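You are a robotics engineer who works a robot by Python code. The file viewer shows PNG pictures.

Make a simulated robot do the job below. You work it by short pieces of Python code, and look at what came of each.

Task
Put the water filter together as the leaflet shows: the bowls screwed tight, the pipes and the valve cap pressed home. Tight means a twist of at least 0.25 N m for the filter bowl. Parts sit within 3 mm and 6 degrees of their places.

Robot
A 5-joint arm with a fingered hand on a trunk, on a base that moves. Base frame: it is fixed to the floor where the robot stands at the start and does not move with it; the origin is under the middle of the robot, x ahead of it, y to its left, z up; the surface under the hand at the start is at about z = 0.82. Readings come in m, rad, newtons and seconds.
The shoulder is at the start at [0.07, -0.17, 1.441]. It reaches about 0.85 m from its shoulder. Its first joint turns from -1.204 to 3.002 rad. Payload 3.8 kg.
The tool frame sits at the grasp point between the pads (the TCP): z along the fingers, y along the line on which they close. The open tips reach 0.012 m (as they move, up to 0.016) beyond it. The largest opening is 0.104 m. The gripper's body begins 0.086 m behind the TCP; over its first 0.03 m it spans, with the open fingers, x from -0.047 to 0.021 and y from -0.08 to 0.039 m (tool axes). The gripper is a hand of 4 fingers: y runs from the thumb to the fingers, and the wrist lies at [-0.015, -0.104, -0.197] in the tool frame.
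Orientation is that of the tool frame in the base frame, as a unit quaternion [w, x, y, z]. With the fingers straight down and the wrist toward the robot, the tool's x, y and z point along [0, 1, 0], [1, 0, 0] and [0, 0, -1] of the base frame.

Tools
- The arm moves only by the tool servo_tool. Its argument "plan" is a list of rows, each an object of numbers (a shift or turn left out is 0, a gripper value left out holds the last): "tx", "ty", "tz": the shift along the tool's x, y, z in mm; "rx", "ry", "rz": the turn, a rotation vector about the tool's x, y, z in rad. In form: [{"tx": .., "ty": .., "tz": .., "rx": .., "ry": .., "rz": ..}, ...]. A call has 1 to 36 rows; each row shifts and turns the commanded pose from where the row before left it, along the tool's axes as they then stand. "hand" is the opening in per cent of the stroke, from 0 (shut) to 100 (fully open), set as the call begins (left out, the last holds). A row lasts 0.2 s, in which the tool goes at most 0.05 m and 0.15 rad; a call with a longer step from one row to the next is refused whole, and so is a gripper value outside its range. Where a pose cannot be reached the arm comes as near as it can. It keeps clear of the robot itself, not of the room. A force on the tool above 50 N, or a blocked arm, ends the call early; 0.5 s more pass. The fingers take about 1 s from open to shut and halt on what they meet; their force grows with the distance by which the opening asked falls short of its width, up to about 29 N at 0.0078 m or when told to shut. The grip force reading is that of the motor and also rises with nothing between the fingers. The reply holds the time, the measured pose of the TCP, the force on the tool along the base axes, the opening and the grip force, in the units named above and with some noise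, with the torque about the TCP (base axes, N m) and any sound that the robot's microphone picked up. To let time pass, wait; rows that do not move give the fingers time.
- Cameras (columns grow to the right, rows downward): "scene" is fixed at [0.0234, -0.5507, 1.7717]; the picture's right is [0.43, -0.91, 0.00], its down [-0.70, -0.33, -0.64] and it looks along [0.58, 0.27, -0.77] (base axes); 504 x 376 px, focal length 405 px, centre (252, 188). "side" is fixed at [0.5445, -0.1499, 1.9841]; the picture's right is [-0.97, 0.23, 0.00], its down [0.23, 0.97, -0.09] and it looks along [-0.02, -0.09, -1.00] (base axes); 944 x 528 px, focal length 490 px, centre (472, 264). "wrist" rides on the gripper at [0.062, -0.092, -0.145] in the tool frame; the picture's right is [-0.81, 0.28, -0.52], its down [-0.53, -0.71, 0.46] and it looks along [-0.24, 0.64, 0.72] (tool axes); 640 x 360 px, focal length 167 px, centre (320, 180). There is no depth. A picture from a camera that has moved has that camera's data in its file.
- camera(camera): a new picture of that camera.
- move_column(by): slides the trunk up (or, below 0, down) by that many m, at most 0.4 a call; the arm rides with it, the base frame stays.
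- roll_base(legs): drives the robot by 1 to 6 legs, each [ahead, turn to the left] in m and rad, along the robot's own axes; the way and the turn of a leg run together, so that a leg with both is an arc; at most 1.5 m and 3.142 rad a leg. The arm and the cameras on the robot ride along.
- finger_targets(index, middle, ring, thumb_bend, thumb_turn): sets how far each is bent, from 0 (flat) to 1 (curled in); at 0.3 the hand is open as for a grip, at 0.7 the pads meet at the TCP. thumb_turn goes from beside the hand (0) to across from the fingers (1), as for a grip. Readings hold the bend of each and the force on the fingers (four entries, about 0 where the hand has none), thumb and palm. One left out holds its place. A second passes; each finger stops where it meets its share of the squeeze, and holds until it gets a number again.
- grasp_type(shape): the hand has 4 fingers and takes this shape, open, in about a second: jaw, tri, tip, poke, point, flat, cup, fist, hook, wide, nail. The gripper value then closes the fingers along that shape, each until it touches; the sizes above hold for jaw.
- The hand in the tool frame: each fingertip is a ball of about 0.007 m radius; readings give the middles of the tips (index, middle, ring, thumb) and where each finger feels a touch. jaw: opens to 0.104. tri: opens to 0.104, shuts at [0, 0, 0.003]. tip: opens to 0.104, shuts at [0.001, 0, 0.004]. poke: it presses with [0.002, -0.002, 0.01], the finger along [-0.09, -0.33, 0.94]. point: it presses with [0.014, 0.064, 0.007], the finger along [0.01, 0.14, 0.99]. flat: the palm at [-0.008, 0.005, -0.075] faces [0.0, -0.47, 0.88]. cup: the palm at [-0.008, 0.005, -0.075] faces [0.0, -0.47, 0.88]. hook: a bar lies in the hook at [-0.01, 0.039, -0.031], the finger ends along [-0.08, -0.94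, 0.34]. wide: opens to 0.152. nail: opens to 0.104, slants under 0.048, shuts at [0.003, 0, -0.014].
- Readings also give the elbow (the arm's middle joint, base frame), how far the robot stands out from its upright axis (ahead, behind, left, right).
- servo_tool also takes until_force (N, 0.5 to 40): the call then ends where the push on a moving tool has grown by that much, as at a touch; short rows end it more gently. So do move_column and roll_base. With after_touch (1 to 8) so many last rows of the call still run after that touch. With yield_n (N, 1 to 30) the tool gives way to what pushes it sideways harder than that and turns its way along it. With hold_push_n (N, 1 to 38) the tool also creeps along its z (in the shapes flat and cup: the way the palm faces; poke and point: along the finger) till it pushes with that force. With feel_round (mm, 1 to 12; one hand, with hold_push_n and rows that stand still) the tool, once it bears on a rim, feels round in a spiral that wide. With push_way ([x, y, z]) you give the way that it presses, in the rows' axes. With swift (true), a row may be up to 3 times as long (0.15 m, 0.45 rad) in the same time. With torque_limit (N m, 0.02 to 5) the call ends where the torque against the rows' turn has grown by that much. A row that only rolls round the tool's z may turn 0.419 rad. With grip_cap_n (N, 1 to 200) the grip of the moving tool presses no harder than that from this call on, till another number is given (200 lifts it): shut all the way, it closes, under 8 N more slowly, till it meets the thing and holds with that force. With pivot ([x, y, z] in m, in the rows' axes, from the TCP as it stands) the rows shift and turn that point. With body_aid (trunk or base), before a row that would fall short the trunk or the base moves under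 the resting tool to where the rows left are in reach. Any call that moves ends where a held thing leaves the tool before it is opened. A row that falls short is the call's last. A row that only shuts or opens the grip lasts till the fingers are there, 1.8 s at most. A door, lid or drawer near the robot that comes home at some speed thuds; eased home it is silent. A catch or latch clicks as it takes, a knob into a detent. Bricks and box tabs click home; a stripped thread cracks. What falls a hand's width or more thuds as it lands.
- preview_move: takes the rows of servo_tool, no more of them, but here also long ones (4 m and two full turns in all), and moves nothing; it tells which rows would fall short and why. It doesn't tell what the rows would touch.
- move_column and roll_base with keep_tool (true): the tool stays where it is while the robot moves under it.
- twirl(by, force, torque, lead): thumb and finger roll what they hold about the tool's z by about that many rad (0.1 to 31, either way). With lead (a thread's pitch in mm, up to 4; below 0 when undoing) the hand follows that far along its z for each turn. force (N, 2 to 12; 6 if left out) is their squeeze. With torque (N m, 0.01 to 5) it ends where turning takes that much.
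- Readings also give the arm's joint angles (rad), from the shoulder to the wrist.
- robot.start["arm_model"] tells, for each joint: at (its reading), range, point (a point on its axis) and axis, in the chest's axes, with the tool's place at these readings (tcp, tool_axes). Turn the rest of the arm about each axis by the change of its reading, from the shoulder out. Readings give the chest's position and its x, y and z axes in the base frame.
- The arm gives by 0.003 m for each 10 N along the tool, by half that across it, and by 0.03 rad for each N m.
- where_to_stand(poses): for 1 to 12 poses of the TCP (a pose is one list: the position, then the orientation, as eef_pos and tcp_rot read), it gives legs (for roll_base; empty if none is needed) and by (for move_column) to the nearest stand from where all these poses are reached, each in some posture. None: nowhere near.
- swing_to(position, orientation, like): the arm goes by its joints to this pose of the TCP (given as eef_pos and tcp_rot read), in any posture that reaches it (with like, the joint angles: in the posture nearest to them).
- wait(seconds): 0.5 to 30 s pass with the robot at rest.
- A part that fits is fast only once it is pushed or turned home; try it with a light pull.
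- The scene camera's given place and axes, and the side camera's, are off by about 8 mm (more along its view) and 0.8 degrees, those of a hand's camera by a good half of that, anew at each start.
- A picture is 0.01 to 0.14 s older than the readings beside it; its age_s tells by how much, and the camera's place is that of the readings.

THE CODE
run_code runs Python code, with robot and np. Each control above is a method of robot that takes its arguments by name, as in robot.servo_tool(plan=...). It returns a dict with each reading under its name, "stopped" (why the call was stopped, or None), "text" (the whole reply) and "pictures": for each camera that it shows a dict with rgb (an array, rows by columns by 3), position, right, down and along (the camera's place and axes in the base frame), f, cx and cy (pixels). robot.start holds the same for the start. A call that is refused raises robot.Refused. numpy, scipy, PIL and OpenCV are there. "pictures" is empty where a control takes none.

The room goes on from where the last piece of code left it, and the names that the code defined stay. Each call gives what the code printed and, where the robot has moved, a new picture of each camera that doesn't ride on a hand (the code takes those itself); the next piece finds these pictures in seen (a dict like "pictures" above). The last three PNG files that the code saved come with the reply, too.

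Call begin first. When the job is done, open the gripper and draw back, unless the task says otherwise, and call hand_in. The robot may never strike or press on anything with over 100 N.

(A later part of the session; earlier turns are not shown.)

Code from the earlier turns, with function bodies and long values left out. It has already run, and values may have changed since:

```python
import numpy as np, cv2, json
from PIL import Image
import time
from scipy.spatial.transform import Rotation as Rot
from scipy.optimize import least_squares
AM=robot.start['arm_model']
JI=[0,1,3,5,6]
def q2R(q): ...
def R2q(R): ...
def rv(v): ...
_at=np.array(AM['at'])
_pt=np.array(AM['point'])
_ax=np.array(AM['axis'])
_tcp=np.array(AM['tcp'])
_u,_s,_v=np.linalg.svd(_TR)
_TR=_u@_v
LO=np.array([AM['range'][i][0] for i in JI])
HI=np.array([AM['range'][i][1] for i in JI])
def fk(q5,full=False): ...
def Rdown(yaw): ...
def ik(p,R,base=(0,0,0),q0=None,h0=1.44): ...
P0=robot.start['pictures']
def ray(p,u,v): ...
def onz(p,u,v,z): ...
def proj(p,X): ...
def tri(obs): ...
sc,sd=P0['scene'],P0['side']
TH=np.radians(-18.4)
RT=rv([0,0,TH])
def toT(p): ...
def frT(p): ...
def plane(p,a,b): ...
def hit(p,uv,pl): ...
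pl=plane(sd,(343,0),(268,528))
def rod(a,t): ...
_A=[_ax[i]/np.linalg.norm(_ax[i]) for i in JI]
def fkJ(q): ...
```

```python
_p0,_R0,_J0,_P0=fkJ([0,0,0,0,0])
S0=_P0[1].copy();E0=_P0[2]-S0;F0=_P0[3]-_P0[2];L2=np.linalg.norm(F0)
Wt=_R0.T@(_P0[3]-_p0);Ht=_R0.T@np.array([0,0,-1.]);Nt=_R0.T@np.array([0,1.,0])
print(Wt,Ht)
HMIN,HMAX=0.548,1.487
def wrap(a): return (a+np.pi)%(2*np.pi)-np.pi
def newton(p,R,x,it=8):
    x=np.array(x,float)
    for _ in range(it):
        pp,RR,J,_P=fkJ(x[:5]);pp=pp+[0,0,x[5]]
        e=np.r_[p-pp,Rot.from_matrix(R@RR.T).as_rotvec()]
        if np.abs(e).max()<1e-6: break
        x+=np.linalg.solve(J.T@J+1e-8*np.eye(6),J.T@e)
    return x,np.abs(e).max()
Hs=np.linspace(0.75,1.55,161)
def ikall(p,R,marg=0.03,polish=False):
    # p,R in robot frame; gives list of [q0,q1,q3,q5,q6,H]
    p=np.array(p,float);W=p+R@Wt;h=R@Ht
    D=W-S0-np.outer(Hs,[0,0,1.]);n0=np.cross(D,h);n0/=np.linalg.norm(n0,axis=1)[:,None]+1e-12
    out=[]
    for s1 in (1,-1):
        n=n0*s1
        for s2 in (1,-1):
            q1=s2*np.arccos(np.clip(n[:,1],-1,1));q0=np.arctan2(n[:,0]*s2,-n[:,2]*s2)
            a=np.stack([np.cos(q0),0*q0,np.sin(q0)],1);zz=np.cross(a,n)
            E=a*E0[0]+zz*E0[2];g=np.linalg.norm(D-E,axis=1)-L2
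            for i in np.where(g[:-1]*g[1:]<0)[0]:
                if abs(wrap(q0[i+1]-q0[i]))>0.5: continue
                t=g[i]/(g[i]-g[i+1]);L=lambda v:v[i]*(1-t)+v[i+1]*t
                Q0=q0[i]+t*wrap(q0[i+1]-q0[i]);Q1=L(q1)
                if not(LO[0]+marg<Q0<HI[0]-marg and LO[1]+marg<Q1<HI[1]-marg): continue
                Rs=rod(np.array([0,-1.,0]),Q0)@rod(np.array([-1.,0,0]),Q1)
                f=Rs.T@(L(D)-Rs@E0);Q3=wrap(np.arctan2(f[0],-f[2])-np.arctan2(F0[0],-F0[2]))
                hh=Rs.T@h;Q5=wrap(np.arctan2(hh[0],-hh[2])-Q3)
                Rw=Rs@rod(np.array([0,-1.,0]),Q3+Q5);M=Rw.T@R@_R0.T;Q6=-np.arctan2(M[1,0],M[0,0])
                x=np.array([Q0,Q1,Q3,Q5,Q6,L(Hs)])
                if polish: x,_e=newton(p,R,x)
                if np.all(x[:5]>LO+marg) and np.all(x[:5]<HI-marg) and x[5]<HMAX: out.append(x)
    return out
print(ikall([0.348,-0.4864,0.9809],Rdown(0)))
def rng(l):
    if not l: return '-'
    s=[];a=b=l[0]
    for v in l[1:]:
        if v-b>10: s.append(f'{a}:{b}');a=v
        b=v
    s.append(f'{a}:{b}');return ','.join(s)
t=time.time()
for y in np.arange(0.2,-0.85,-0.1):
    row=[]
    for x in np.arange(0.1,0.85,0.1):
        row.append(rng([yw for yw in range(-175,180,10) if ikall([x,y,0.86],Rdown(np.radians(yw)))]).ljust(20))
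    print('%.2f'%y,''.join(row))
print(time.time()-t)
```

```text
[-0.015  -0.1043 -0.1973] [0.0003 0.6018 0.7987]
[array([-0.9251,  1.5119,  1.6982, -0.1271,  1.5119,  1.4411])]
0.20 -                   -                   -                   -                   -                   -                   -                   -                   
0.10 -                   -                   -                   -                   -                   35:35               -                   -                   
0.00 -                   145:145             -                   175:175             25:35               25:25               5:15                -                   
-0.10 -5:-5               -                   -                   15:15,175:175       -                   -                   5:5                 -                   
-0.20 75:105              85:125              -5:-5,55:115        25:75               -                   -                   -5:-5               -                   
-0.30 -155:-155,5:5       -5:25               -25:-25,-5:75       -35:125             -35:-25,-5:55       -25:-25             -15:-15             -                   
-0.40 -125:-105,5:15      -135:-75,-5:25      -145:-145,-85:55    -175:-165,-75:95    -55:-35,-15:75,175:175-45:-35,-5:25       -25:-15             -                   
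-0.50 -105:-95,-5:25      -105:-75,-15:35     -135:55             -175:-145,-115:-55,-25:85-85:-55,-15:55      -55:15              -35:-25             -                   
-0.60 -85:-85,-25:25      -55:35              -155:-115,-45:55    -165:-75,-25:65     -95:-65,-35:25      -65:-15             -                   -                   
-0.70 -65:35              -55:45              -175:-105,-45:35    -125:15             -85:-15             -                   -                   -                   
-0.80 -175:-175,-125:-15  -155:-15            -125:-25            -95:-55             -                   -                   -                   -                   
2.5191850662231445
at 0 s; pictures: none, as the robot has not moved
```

```python
L=[]
for i in range(6):
    r=robot.wait(seconds=0.5);L.append(r)
    print(r['eef_pos'],r['tcp_rot'],r['robot x, y, heading'],r['chest position'],r['joint angles'],r['ft_force'],r['torque'])
print(r['text'])
print(robot.preview_move(plan=[dict(tz=-50)])['text'])
print(robot.preview_move(plan=[dict(tz=50)])['text'])
print(robot.preview_move(plan=[dict(ty=100)])['text'])
print(robot.preview_move(plan=[dict(rz=-0.5)])['text'])
print(robot.preview_move(plan=[dict(tx=100)])['text'])
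```

```text
[0.3492, -0.4874, 0.9809] [0.0, 0.707, 0.707, 0.0] [-0.0012, -0.0019, 0.002] [-0.0008, 0.0004, 1.4416] [-0.925, 1.511, 0.0, 1.698, 0.0, -0.129, 1.511] [0.7, -0.3, 0.8] [0.05, -0.01, -0.04]
[0.3492, -0.4873, 0.9809] [0.0, 0.707, 0.707, 0.0] [-0.0012, -0.0019, 0.002] [-0.0008, 0.0004, 1.4416] [-0.925, 1.511, 0.0, 1.698, 0.0, -0.127, 1.511] [0.0, -0.2, -0.4] [-0.02, 0.0, 0.0]
[0.3492, -0.4873, 0.9809] [0.0, 0.707, 0.707, 0.0] [-0.0012, -0.0019, 0.002] [-0.0008, 0.0004, 1.4416] [-0.925, 1.511, 0.0, 1.698, 0.0, -0.127, 1.511] [0.2, 0.0, 0.3] [0.0, -0.02, 0.01]
[0.3492, -0.4873, 0.9809] [0.0, 0.707, 0.707, 0.0] [-0.0012, -0.0019, 0.002] [-0.0008, 0.0004, 1.4416] [-0.925, 1.511, 0.0, 1.698, 0.0, -0.127, 1.511] [-1.2, -0.3, -0.7] [-0.02, -0.03, 0.02]
[0.3492, -0.4873, 0.9809] [0.0, 0.707, 0.707, 0.0] [-0.0012, -0.0019, 0.002] [-0.0008, 0.0004, 1.4416] [-0.925, 1.511, 0.0, 1.698, 0.0, -0.127, 1.511] [0.3, 0.0, 0.0] [-0.01, -0.01, 0.0]
[0.3492, -0.4873, 0.9809] [0.0, 0.707, 0.707, 0.0] [-0.0012, -0.0019, 0.002] [-0.0008, 0.0004, 1.4416] [-0.925, 1.511, 0.0, 1.698, 0.0, -0.127, 1.511] [0.0, 0.2, 0.4] [0.02, 0.0, -0.02]
time_s: 3.1
eef_pos: [0.3492, -0.4873, 0.9809]
tcp_rot: [0.0, 0.707, 0.707, 0.0]
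ft_force: [0.0, 0.2, 0.4]
mean force: [-0.23, 0.07, 0.42]
torque: [0.02, 0.0, -0.02]
opening: 0.1034
gripper_force: 0.1
shape: jaw
bend: [0.3, 0.3, 0.3, 0.3, 0.97]
finger forces: [0.0, 0.0, 0.0, 0.0, 0.1, 0.0]
fingertips: [[0.0054, 0.0585, 0.0034], [-0.0112, 0.0591, 0.0043], [-0.0277, 0.0588, 0.0], [0.0003, -0.058, 0.0021]]
joint angles: [-0.925, 1.511, 0.0, 1.698, 0.0, -0.127, 1.511]
elbow: [0.072, -0.5096, 1.4091]
trunk travel left (down, up): [-0.894, 0.046]
robot x, y, heading: [-0.0012, -0.0019, 0.002]
stands out: [0.424, 0.272, 0.309, 0.575]
chest position: [-0.0008, 0.0004, 1.4416]
chest axes: [[1.0, 0.0, 0.0], [0.0, 1.0, 0.0003], [0.0, -0.0003, 1.0]]
would fall short: row 1 (row 1: the arm can't take that pose from this posture; short by 0.05 m and 0.0 rad; no clear posture reaches the last pose from here; it does with the tool turned by [0.524, 0.0, 0.0] rad about the base axes; with body_aid the robot looks for a place from which the rows are in reach)
fingertips at the last pose, as now bent (base frame): [[0.406, -0.481, 1.028], [0.407, -0.498, 1.027], [0.407, -0.515, 1.031], [0.289, -0.487, 1.029]]
would fall short: row 1 (row 1: the arm can't take that pose from this posture; short by 0.049 m and 0.0 rad; the last pose is in reach with the trunk moved by -0.05 m; with body_aid the robot looks for a place from which the rows are in reach)
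fingertips at the last pose, as now bent (base frame): [[0.406, -0.481, 0.928], [0.407, -0.498, 0.927], [0.407, -0.515, 0.931], [0.289, -0.487, 0.929]]
would fall short: row 1 (row 1: the arm can't take that pose from this posture; short by 0.099 m and 0.0 rad; no clear posture reaches the last pose from here; it does with the base 0.1 m ahead and 0.0 to the left; it does with the tool turned by [0.0, -0.524, 0.0] rad about the base axes; with body_aid the robot looks for a place from which the rows are in reach)
fingertips at the last pose, as now bent (base frame): [[0.506, -0.481, 0.978], [0.507, -0.498, 0.977], [0.507, -0.515, 0.981], [0.389, -0.487, 0.979]]
would fall short: row 1 (row 1: the arm can't take that pose from this posture; short by 0.001 m and 0.367 rad; no clear posture reaches the last pose from here; it does with the tool turned by [-0.227, -0.122, 0.0] rad about the base axes; with body_aid the robot looks for a place from which the rows are in reach)
fingertips at the last pose, as now bent (base frame): [[0.396, -0.454, 0.978], [0.405, -0.468, 0.977], [0.413, -0.483, 0.981], [0.296, -0.515, 0.979]]
would fall short: row 1 (row 1: the arm can't take that pose from this posture; short by 0.075 m and 0.0 rad; no clear posture reaches the last pose from here; it does with the base -0.2 m ahead and 0.0 to the left and the trunk moved by -0.15; with body_aid the robot looks for a place from which the rows are in reach)
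fingertips at the last pose, as now bent (base frame): [[0.406, -0.381, 0.978], [0.407, -0.398, 0.977], [0.407, -0.415, 0.981], [0.289, -0.387, 0.979]]
at 3 s; pictures: scene, side
```

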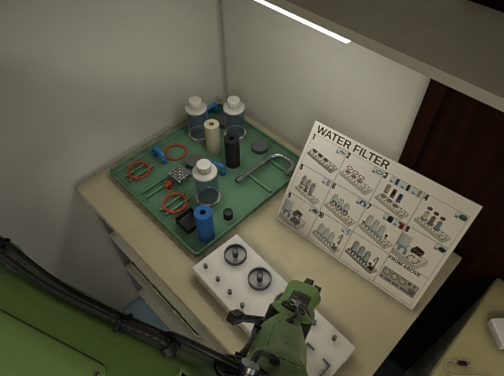

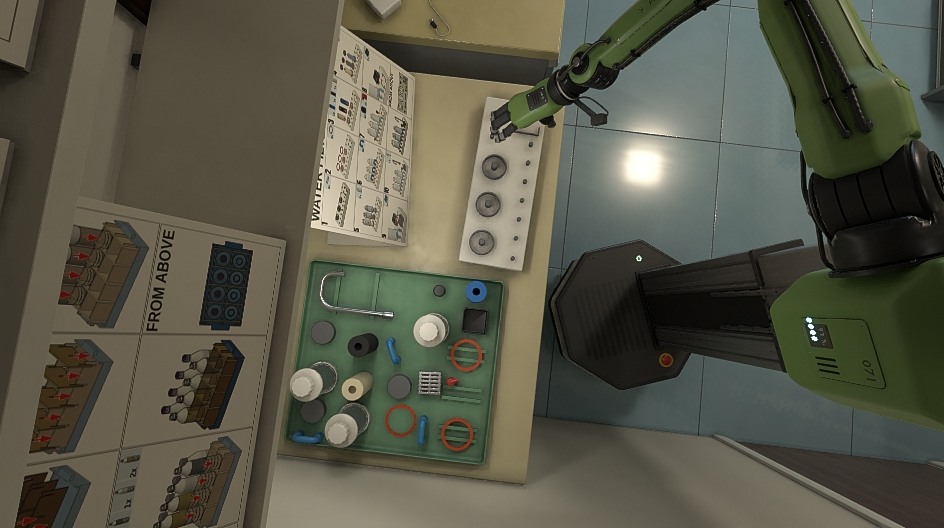

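```python
def show(r,tag=''):
    R=q2R(r['tcp_rot']);yaw=np.degrees(np.arctan2(R[1,1],R[0,1]));tilt=np.degrees(np.arccos(np.clip(-R[2,2],-1,1)))
    print(tag,'t',r['time_s'],'p',r['eef_pos'],'yaw %.1f tilt %.1f'%(yaw,tilt),'q',[r['joint angles'][i] for i in JI],'H',r['chest position'][2],'F',r['ft_force'],'stop',r['stopped'])
r=robot.servo_tool(plan=[dict(tz=-10),dict(tz=-10)]);show(r);print(r['text'])
r=robot.servo_tool(plan=[dict(tz=10),dict(tz=10)]);show(r);print(r['text'][-400:])
```

```text
t 3.5 p [0.3492, -0.4872, 0.9817] yaw 0.0 tilt 0.0 q [-0.925, 1.515, 1.7, -0.129, 1.515] H 1.4416 F [0.6, 0.3, -0.9] stop None
time_s: 3.5
eef_pos: [0.3492, -0.4872, 0.9817]
tcp_rot: [0.0, 0.707, 0.707, 0.0]
ft_force: [0.6, 0.3, -0.9]
torque: [0.01, 0.0, -0.01]
opening: 0.1034
gripper_force: 0.1
shape: jaw
bend: [0.3, 0.3, 0.3, 0.3, 0.97]
finger forces: [0.0, 0.0, 0.1, 0.1, 0.0, 0.0]
fingertips: [[0.0054, 0.0585, 0.0034], [-0.0112, 0.0591, 0.0043], [-0.0277, 0.0588, 0.0], [0.0003, -0.058, 0.0021]]
joint angles: [-0.925, 1.515, 0.0, 1.7, 0.0, -0.129, 1.515]
elbow: [0.0718, -0.5084, 1.4062]
out of reach, approached as far as the arm can: row 1 (row 1: the arm can't take that pose from this posture; short by 0.01 m and 0.0 rad)
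joints allow a turn about the tool's z of: [0.175, 0.0]
trunk travel left (down, up): [-0.894, 0.046]
robot x, y, heading: [-0.0012, -0.0019, 0.002]
stands out: [0.425, 0.272, 0.309, 0.575]
chest position: [-0.0008, 0.0004, 1.4416]
chest axes: [[1.0, 0.0, 0.0], [0.0, 1.0, 0.0003], [0.0, -0.0003, 1.0]]
 t 4.2 p [0.3474, -0.4864, 0.9819] yaw 0.0 tilt 0.0 q [-0.925, 1.51, 1.698, -0.127, 1.51] H 1.4415 F [0.2, -0.1, 0.4] stop None
row 1 (row 1: the arm can't take that pose from this posture; short by 0.01 m and 0.0 rad)
joints allow a turn about the tool's z of: [0.175, 0.0]
trunk travel left (down, up): [-0.894, 0.046]
robot x, y, heading: [-0.0012, -0.0019, 0.002]
stands out: [0.424, 0.272, 0.309, 0.575]
chest position: [0.0003, -0.0003, 1.4415]
chest axes: [[1.0, 0.0, 0.0001], [0.0, 1.0, 0.0003], [-0.0001, -0.0003, 1.0]]
at 4 s; pictures: scene, side
```

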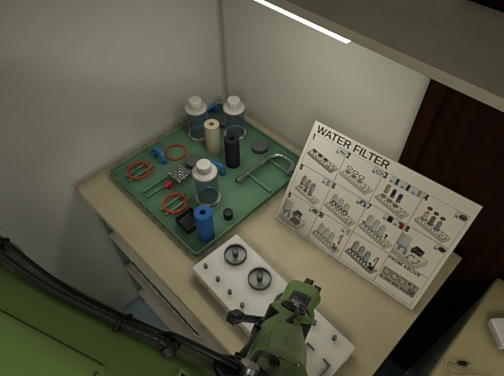

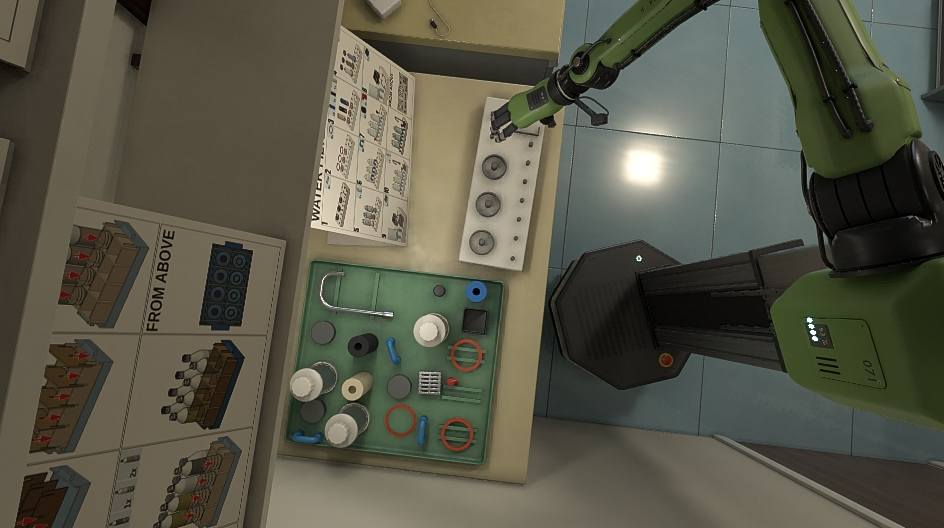

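```python
LIB=r'''
class St: pass
def Tbase(b): return rv([0,0,b[2]]),np.array([b[0],b[1],0.])
def getq(r): return np.array([r['joint angles'][i] for i in JI])
def upd(r,newbase=False):
    if 'joint angles' not in r: return r
    S.r=r;S.q=getq(r);S.H=r['chest position'][2]
    if newbase: S.log=[]
    S.log.append(r);S.all.append(r)
    # base estimate: heading from the chest axes, place from chest, tcp and base readings
    hs=[np.arctan2(x['chest axes'][0][1],x['chest axes'][0][0]) for x in S.log]
    th=np.angle(np.mean(np.exp(1j*np.array(hs))))
    Rb=rv([0,0,th]);ps=[];seen_=set()
    for x in S.log:
        k=tuple(x['chest position'][:2])
        if k not in seen_: seen_.add(k);ps.append(np.array(k))
        k=tuple(np.round(x['eef_pos'],3))
        if k not in seen_: seen_.add(k);ps.append((np.array(x['eef_pos'])-Rb@fkJ(getq(x))[0])[:2])
    S.b=np.r_[np.mean(ps,0),th]
    return r
def wfk(q=None,H=None,b=None):
    q=S.q if q is None else q;H=S.H if H is None else H;b=S.b if b is None else b
    p,R,J,P=fkJ(q);Rb,tb=Tbase(b);o=tb+[0,0,H]
    return Rb@p+o,Rb@R,P@Rb.T+o
def tfk(q=None,H=None,b=None):
    p,R,P=wfk(q,H,b);return toT(p),RT.T@R
def yawtilt(R): return np.degrees(np.arctan2(R[1,1],R[0,1])),np.degrees(np.arccos(np.clip(-R[2,2],-1,1)))
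def st(tag=''):
    r=S.r;p,R=tfk();y,t=yawtilt(R)
    ex=[l for l in r['text'].split('\n') if ':' not in l or l.split(':')[0] not in KNOWN]
    print(tag,'t=%.0f'%r['time_s'],'T',p,'read',toT(r['eef_pos']),'yaw %.1f tilt %.1f'%(y,t),'q',S.q,'H %.4f'%S.H,'F',r['ft_force'],'open',r['opening'],'grip',r['gripper_force'],'stop',r['stopped'],ex if ex else '')
KNOWN={'time_s','eef_pos','tcp_rot','ft_force','torque','opening','gripper_force','shape','bend','finger forces','fingertips','joint angles','elbow','trunk travel left (down, up)','robot x, y, heading','stands out','chest position','chest axes'}
def rows_from(qs):
    rows=[];p0,R0=fkJ(qs[0])[:2]
    for q in qs[1:]:
        p1,R1=fkJ(q)[:2];d=R0.T@(p1-p0)*1000;w=Rot.from_matrix(R0.T@R1).as_rotvec()
        rows.append(dict(tx=float(d[0]),ty=float(d[1]),tz=float(d[2]),rx=float(w[0]),ry=float(w[1]),rz=float(w[2])));p0,R0=p1,R1
    return rows
def jpath(q0,q1,step=0.05,dmax=0.025):
    q0=np.array(q0,float);q1=np.array(q1,float)
    ps=np.array([fkJ(q0+(q1-q0)*t)[0] for t in np.linspace(0,1,9)]);Ln=np.linalg.norm(np.diff(ps,axis=0),axis=1).max()*8
    n=int(max(1,np.ceil(np.abs(q1-q0).max()/step),np.ceil(np.abs(q1-q0).sum()/0.13),np.ceil(Ln/dmax)))
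    return [q0+(q1-q0)*t for t in np.linspace(0,1,n+1)]
def short(r): return 'out of reach' in r['text']
def armto(q1,step=0.05,dmax=0.025,**kw):
    q1=np.array(q1[:5],float)
    for k in range(12):
        qs=jpath(S.q,q1,step,dmax);last=len(qs)<=35
        rows=rows_from(qs[:35])
        if last: rows=rows+[{}]
        r=upd(robot.servo_tool(plan=rows,**kw))
        if r['stopped']: st('STOP');return False
        if short(r):
            st('SHORT');step*=0.7
            if k>3: return False
        elif last: return True
    return False
def col(by,**kw):
    while abs(by)>1e-5:
        d=float(np.clip(by,-0.4,0.4));r=upd(robot.move_column(by=d,**kw));by-=d
        if r['stopped']: return r
    return S.r
def colto(H,**kw): return col(H-S.H,**kw)
def roll(legs,**kw): return upd(robot.roll_base(legs=[[float(a),float(b)] for a,b in legs],**kw),True)
def wait(s=0.5): return upd(robot.wait(seconds=s))
def snap(name=None,cam='wrist'):
    p=robot.camera(camera=cam)['pictures'][cam]
    if cam=='wrist': p['q']=S.q.copy();p['H']=S.H;p['b']=S.b.copy();p['r']=S.r;p['log']=S.log
    if name: PIC[name]=p
    return p
def save(a,fn,k=2,box=None):
    im=Image.fromarray(a['rgb'] if isinstance(a,dict) else a)
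    if box is not None: im=im.crop(tuple(int(x) for x in box))
    im.resize((int(im.width*k),int(im.height*k)),Image.BICUBIC).save(fn)
'''
exec(LIB)
S=St();S.log=[];S.all=[];PIC={}
upd(robot.start);upd(r);st()
# clearance model (table frame)
def seg(a,b,r0,r1,n): return [np.r_[np.array(a)*(1-t)+np.array(b)*t,r0*(1-t)+r1*t] for t in np.linspace(0,1,n)]
def handsph(op=0.104):
    o=op/2+0.007;L=[]
    for x in (0.006,-0.011,-0.028):
        L+=seg([x,o,0.003],[x,max(o,0.04)+0.005,-0.035],0.008,0.010,4)+seg([x,max(o,0.04)+0.005,-0.035],[x,0.035,-0.085],0.010,0.013,4)
    L+=seg([0,-o,0.002],[0,-max(o,0.03),-0.04],0.008,0.011,4)+seg([0,-max(o,0.03),-0.04],[-0.005,-0.045,-0.10],0.011,0.02,4)
    L+=seg([-0.013,0.0,-0.095],[-0.015,-0.07,-0.155],0.037,0.04,4)+seg([-0.015,-0.07,-0.155],[-0.015,-0.104,-0.197],0.04,0.05,2)
    L+=[np.array([0.062,-0.092,-0.145,0.025]),np.array([0.045,-0.10,-0.165,0.02])]
    return np.array(L)
def spheres(q,H,b,op=0.104):
    p,R,P=wfk(q,H,b);hs=handsph(op);A=np.c_[hs[:,:3]@R.T+p,hs[:,3]]
    B=np.array(seg(P[3],P[2],0.05,0.06,7)+seg(P[2],P[1],0.06,0.085,7))
    X=np.r_[A,B];X[:,:3]=toT(X[:,:3]);return X
def dbox(X,lo,hi):
    d=np.maximum(np.array(lo)-X,X-np.array(hi));return np.linalg.norm(np.maximum(d,0),axis=1)+np.minimum(d.max(1),0)
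def dcyl(X,u,v,r,z0,z1):
    d=np.c_[np.hypot(X[:,0]-u,X[:,1]-v)-r,np.maximum(z0-X[:,2],X[:,2]-z1)];return np.linalg.norm(np.maximum(d,0),axis=1)+np.minimum(d.max(1),0)
LBL=toT([0.6593,-0.3284,0.8315]);LTL=toT([0.7997,-0.3622,1.0924]);LBR=toT([0.546,-0.7319,0.832])
ex=LBR-LBL;LW=np.linalg.norm(ex);ex/=LW;ey=LTL-LBL;ey-=ex*(ex@ey);LHt=np.linalg.norm(ey);ey/=LHt;en=np.cross(ex,ey)
LF=(LBL,ex,ey,en);print(LF,LW,LHt)
OBJ={}
def sT(u,v,z): return toT(onz(sd,u,v,z))
for n,uv,z,rad in [('bowlA',(428.5,331.5),0.981,0.04),('bowlB',(301,387),0.981,0.04),('bowlC',(337.5,434),0.981,0.04),('cblue',(476.3,291.7),0.935,0.025),('cblack',(358,346.5),0.935,0.025),('cbeige',(352,389.5),0.935,0.025)]:
    X=sT(*uv,z);OBJ[n]=[X[0],X[1],rad,0.82,z];print(n,X)
BOX={'table':([0.405,-0.53,0],[1.02,0.43,0.82]),'wallL':([-2,0.42,0],[2,1,3]),'wallB':([1.0,-2,0],[2,2,3]),'shelf':([0.74,-2,1.38],[1.2,2,1.9]),'table2':([0.38,-1.6,0],[1.0,-0.60,0.95]),'plate':([0.425,-0.475,0.8],[0.605,-0.065,0.872]),'tray':([0.495,-0.05,0.8],[0.965,0.38,0.865])}
def clear(q,H,b=None,op=0.104,skip=(),X=None,each=False):
    if X is None: X=spheres(q,H,S.b if b is None else b,op)
    r=X[:,3];X=X[:,:3];D={}
    for n,(lo,hi) in BOX.items():
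        if n not in skip: D[n]=(dbox(X,lo,hi)-r).min()
    for n,o in OBJ.items():
        if n not in skip: D[n]=(dcyl(X,*o)-r).min()
    Y=(X-LF[0])@np.array(LF[1:]).T;D['leaf']=(dbox(Y,[0,0,-0.15],[LW,LHt,0])-r).min()
    if each: return {k:round(float(v),4) for k,v in sorted(D.items(),key=lambda t:t[1])[:5]}
    n=min(D,key=D.get);return D[n],n
def pclear(q0,q1,H0,H1,b0=None,b1=None,n=15,**kw):
    b0=S.b if b0 is None else np.array(b0);b1=b0 if b1 is None else np.array(b1)
    return min(clear(np.array(q0[:5])*(1-t)+np.array(q1[:5])*t,H0*(1-t)+H1*t,b0*(1-t)+b1*t,**kw) for t in np.linspace(0,1,n))
print(clear(S.q,S.H,each=True))
p=snap('w0');pw,Rw,_=wfk()
CAMp=Rw.T@(p['position']-np.array(S.r['eef_pos']));CAMR=Rw.T@np.array([p['right'],p['down'],p['along']]).T
print(CAMp,CAMR.T)
```

```text
t=4 T [ 0.4836 -0.352   0.9811] read [ 0.4832 -0.3519  0.9819] yaw 18.4 tilt 0.0 q [-0.925  1.51   1.698 -0.127  1.51 ] H 1.4415 F [0.2, -0.1, 0.4] open 0.1034 grip 0.0 stop None ["out of reach, approached as far as the arm can: row 1 (row 1: the arm can't take that pose from this posture; short by 0.01 m and 0.0 rad)", "joints allow a turn about the tool's z of: [0.175, 0.0]"]
(array([ 0.7293, -0.1035,  0.8315]), array([ 0.0474, -0.9989,  0.0012]), array([0.4834, 0.024 , 0.8751]), array([-0.8741, -0.0409,  0.484 ])) 0.41910546405409693 0.2981566240071685
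bowlA [0.6478 0.0853 0.981 ]
bowlB [0.8927 0.2177 0.981 ]
bowlC [0.8094 0.3028 0.981 ]
cblue [ 0.5578 -0.005   0.935 ]
cblack [0.7974 0.1322 0.935 ]
cbeige [0.8004 0.2222 0.935 ]
{'plate': 0.0981, 'table': 0.1501, 'table2': 0.2232, 'leaf': 0.2315, 'tray': 0.2918}
[ 0.0616 -0.0901 -0.1453] [[-0.8101  0.2753 -0.5176]
 [-0.5333 -0.7127  0.4558]
 [-0.2434  0.6452  0.7242]]
at 4 s; pictures: none, as the robot has not moved
```

```python
def camT(q,H,b=None):
    p,R=tfk(q,H,b);C=R@CAMR
    return dict(position=p+R@CAMp,right=C[:,0],down=C[:,1],along=C[:,2],f=166.9,cx=320.,cy=180.)
from scipy.ndimage import distance_transform_edt as edt
_m=np.ones((360,640),np.uint8)
cv2.fillPoly(_m,[np.array([(312,360),(330,285),(275,285),(272,260),(312,215),(312,160),(355,125),(470,145),(530,128),(640,115),(640,360)])],0)
_m=np.pad(_m,1);FREE=(edt(_m)-edt(1-_m))[1:-1,1:-1]
def freeat(uv):
    u=np.clip(uv[:,0],0,639);v=np.clip(uv[:,1],0,359)
    return FREE[v.astype(int),u.astype(int)]-np.hypot(u-uv[:,0],v-uv[:,1])
from scipy.optimize import minimize
def viewcost(x,pts,e1,e2,b=None,cl=0.045,qref=None):
    q=x[:5];c=camT(q,x[5],b);z=(pts-c['position'])@c['along']
    pen=np.sum(np.maximum(0,LO+0.08-q))+np.sum(np.maximum(0,q-HI+0.08))+max(0,x[5]-1.48)*5+max(0,1.1-x[5])*5
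    if z.min()<0.02: return 100+10*pen-z.min()*100
    uv=proj(c,pts);J=np.stack([proj(c,pts+e1*1e-3)-uv,proj(c,pts+e2*1e-3)-uv],-1)
    s=np.linalg.svd(J,compute_uv=False)[:,1]
    return -np.log(s).mean()+20*pen+0.02*np.maximum(0,6-freeat(uv)).sum()+60*max(0,cl-clear(q,x[5],b)[0])+(0 if qref is None else 0.03*np.sum((q-qref)**2))
def Lp(a,b): return LF[0]+LF[1]*a*LW+LF[2]*b*LHt
VW={}
x0=np.r_[S.q,S.H]
for n,(a0,a1,b0,b1) in dict(TL=(0.05,0.5,0.4,0.85),TR=(0.5,0.95,0.4,0.85),BL=(0.05,0.5,0.03,0.5),BR=(0.5,0.95,0.03,0.5)).items():
    pts=np.array([Lp(a,b) for a in (a0,a1) for b in (b0,b1)]);best=None
    rs=np.random.RandomState(0)
    cand=[x0+rs.randn(6)*[0.5,0.6,0.5,0.7,0.9,0.1] for _ in range(600)]
    cand=sorted(cand,key=lambda x:viewcost(x,pts,LF[1],LF[2],qref=S.q))[:2]
    for c in cand:
        s=minimize(viewcost,c,args=(pts,LF[1],LF[2],None,0.045,S.q),method='Nelder-Mead',options=dict(maxfev=900))
        if best is None or s.fun<best.fun: best=s
    VW[n]=best.x;print(n,best.x,best.fun,np.exp(-best.fun),clear(best.x[:5],best.x[5]),tfk(best.x[:5],best.x[5])[0],proj(camT(best.x[:5],best.x[5]),pts).round().tolist())
```

```text
TL [-0.967   2.1243  1.4632 -0.4658  2.8042  1.2695] 0.11800997256282783 0.888687190081589 (np.float64(0.0450097988376521), 'leaf') [ 0.7289 -0.371   0.9931] [[5.0, 190.0], [5.0, 14.0], [251.0, 201.0], [265.0, 101.0]]
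TR [-0.6067  2.2238  1.6805 -0.1215 -0.1468  1.1517] 0.1775247038749139 0.8373403135298794 (np.float64(0.04500175922375506), 'leaf') [ 0.7533 -0.2502  1.0294] [[248.0, 166.0], [256.0, 267.0], [5.0, 173.0], [11.0, 335.0]]
BL [-0.5654  2.431   1.7592 -0.7083  1.409   1.1   ] 0.029624869923396642 0.9708096451461835 (np.float64(0.045005069927628275), 'leaf') [ 0.7713 -0.2382  1.0738] [[5.0, 17.0], [236.0, 94.0], [9.0, 280.0], [220.0, 249.0]]
BR [-0.2376  1.8888  1.7218 -0.5257  0.4519  1.1   ] 0.21211507623468434 0.8088716103112795 (np.float64(0.07116670251518065), 'leaf') [ 0.7463 -0.3704  1.0842] [[103.0, 25.0], [257.0, 121.0], [5.0, 218.0], [192.0, 242.0]]
at 4 s; pictures: none, as the robot has not moved
```

```python
def goto(x,cl=0.025,dry=False,**ck):
    q1=np.array(x[:5]);H1=x[5];opts=[]
    for Hm in sorted({S.H,H1,min(1.48,max(S.H,H1)+0.05),min(1.48,max(S.H,H1)+0.12),min(1.48,max(S.H,H1)+0.2)},key=lambda h:abs(h-S.H)+abs(h-H1)):
        c=min(pclear(S.q,S.q,S.H,Hm,n=5,**ck),pclear(S.q,q1,Hm,Hm,n=25,**ck),pclear(q1,q1,Hm,H1,n=8,**ck));opts.append((Hm,c))
        if c[0]>=cl: break
    else:
        print('NO CLEAR PATH',opts);return False
    if dry: print(opts);return True
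    if abs(Hm-S.H)>0.0003:
        if colto(Hm)['stopped']: st('colstop');return False
    if not armto(q1): return False
    if abs(H1-S.H)>0.0003:
        if colto(H1)['stopped']: st('colstop');return False
    return True
def leafview(p,box=(0,1,0,1),k=3.5):
    # rectify a picture onto the leaflet plane
    a=np.arange(box[0]*LW,box[1]*LW,0.001/k);b=np.arange(box[3]*LHt,box[2]*LHt,-0.001/k)
    X=frT((LF[0]+a[None,:,None]*LF[1]+b[:,None,None]*LF[2]).reshape(-1,3))
    uv=proj(p,X).reshape(len(b),len(a),2).astype(np.float32)
    return cv2.remap(p['rgb'],uv[...,0],uv[...,1],cv2.INTER_CUBIC)
ok=goto(VW['TL']);st();print(S.q-VW['TL'][:5])
p=snap('TL');save(p,'w.png');save(leafview(p,(-0.05,0.8,0.1,1.05),4),'r.png',1)
```

```text
t=12 T [ 0.7284 -0.3704  0.9934] read [ 0.7287 -0.3711  0.9926] yaw -27.4 tilt 23.6 q [-0.974  2.129  1.464 -0.469  2.808] H 1.2720 F [-1.0, 1.0, -0.1] open 0.1034 grip 0.1 stop None 
[-0.007   0.0047  0.0008 -0.0032  0.0038]
at 12 s; pictures: scene, side, w.png, r.png
```

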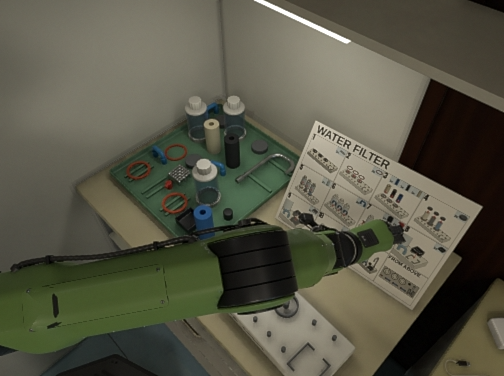

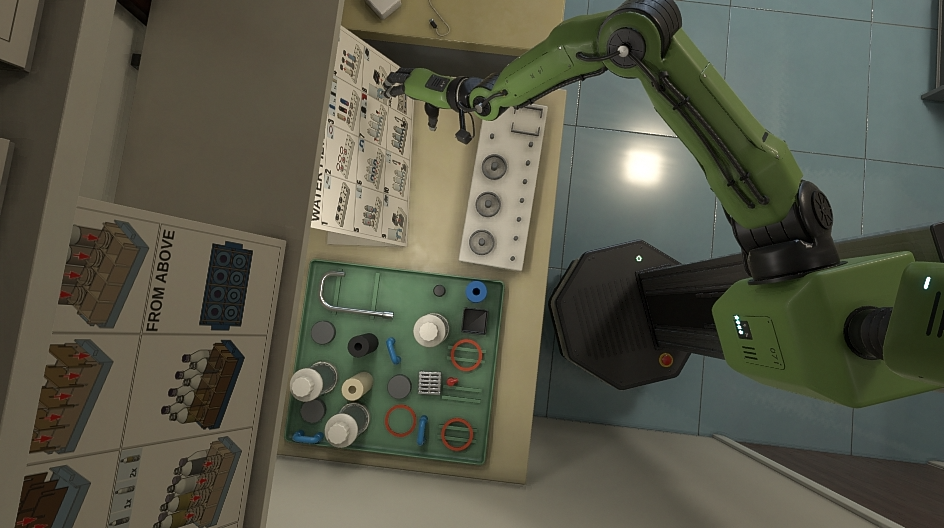

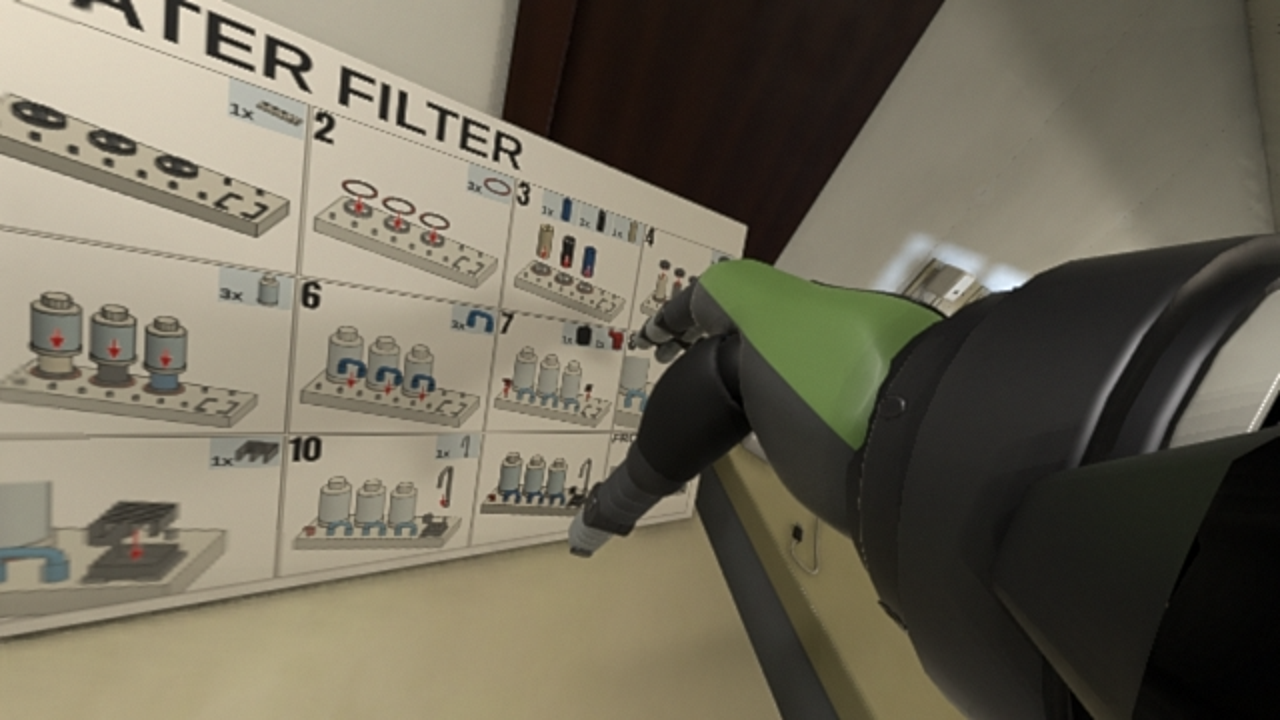

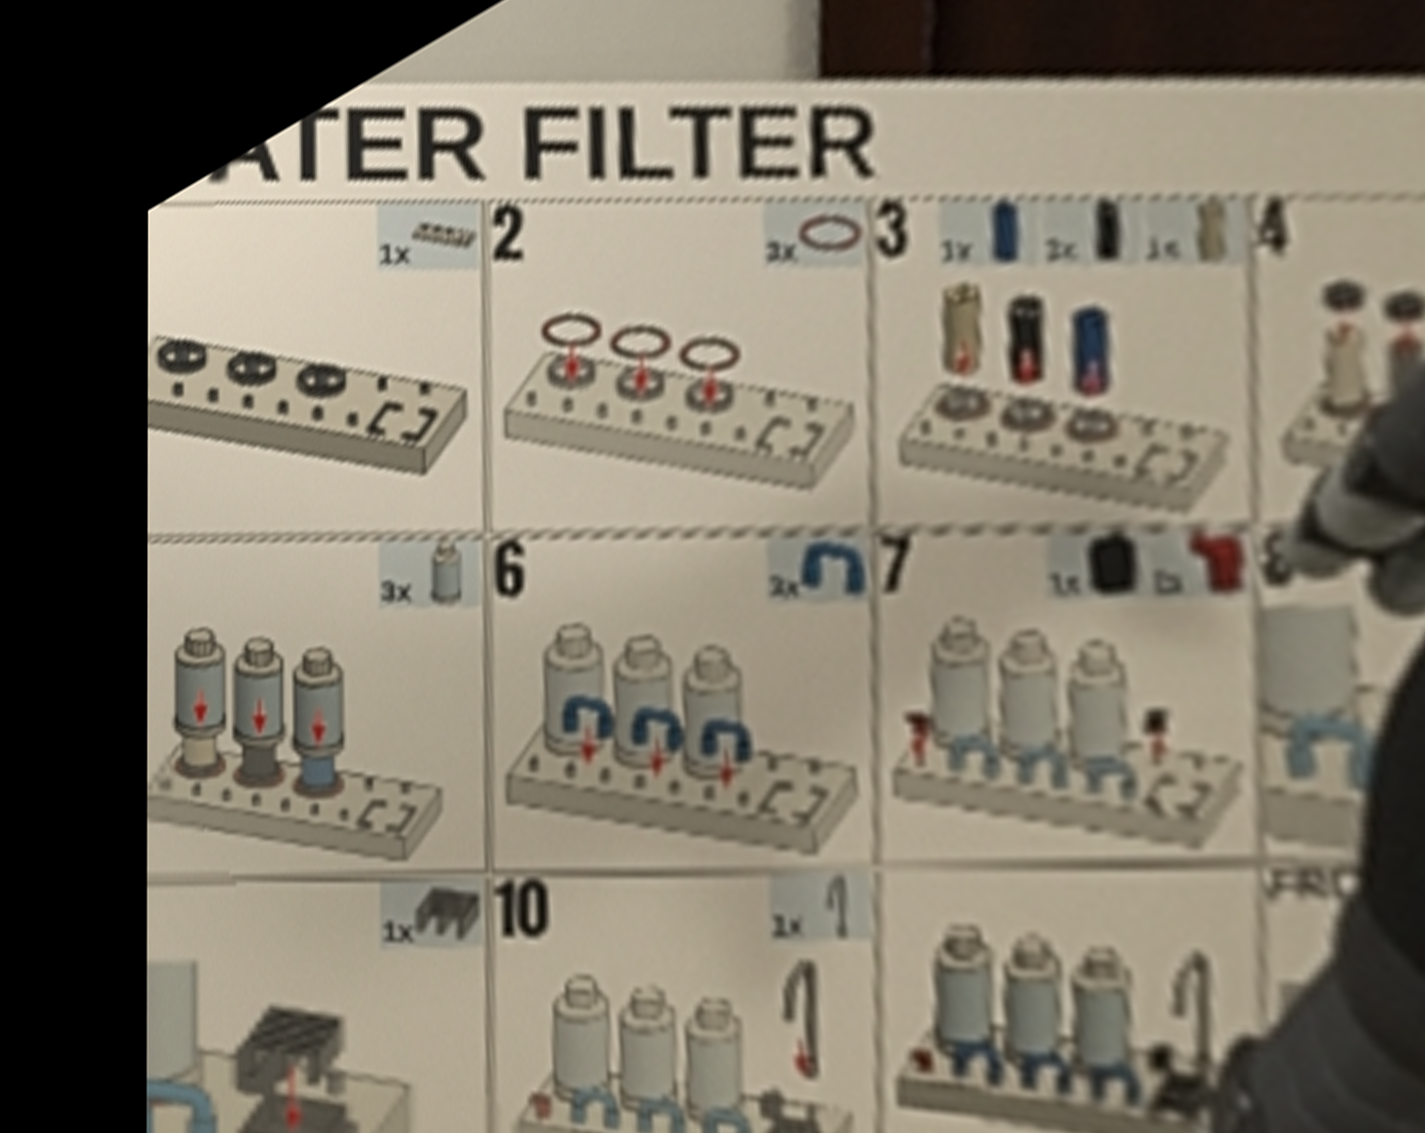

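```python
ok=goto(VW['BL']);st();print(S.q-VW['BL'][:5])
p=snap('BL');save(leafview(p,(-0.03,0.8,-0.05,0.62),4.5),'r1.png',1)
if ok: ok=goto(VW['BR']);st()
p=snap('BR');save(leafview(p,(0.42,1.05,-0.05,0.62),5.5),'r2.png',1)
if ok: ok=goto(VW['TR']);st()
p=snap('TR');save(leafview(p,(0.42,1.05,0.0,0.95),5),'r3.png',1)
```

```text
t=21 T [ 0.7709 -0.2404  1.0741] read [ 0.7711 -0.2416  1.0734] yaw 47.5 tilt 68.6 q [-0.564  2.426  1.761 -0.712  1.407] H 1.1007 F [-0.2, 0.0, -0.3] open 0.1034 grip 0.2 stop None 
[ 0.0014 -0.005   0.0018 -0.0037 -0.002 ]
 t=26 T [ 0.7461 -0.3707  1.085 ] read [ 0.7456 -0.3711  1.083 ] yaw 50.9 tilt 82.6 q [-0.234  1.885  1.723 -0.524  0.447] H 1.1006 F [-0.4, -0.2, -0.3] open 0.1034 grip 0.0 stop None 
 t=31 T [ 0.7525 -0.2512  1.0307] read [ 0.7518 -0.2504  1.029 ] yaw 90.7 tilt 84.5 q [-0.611  2.222  1.682 -0.124 -0.148] H 1.1560 F [0.7, -0.8, 0.4] open 0.1034 grip 0.1 stop None
at 31 s; pictures: scene, side, r1.png, r2.png, r3.png
```

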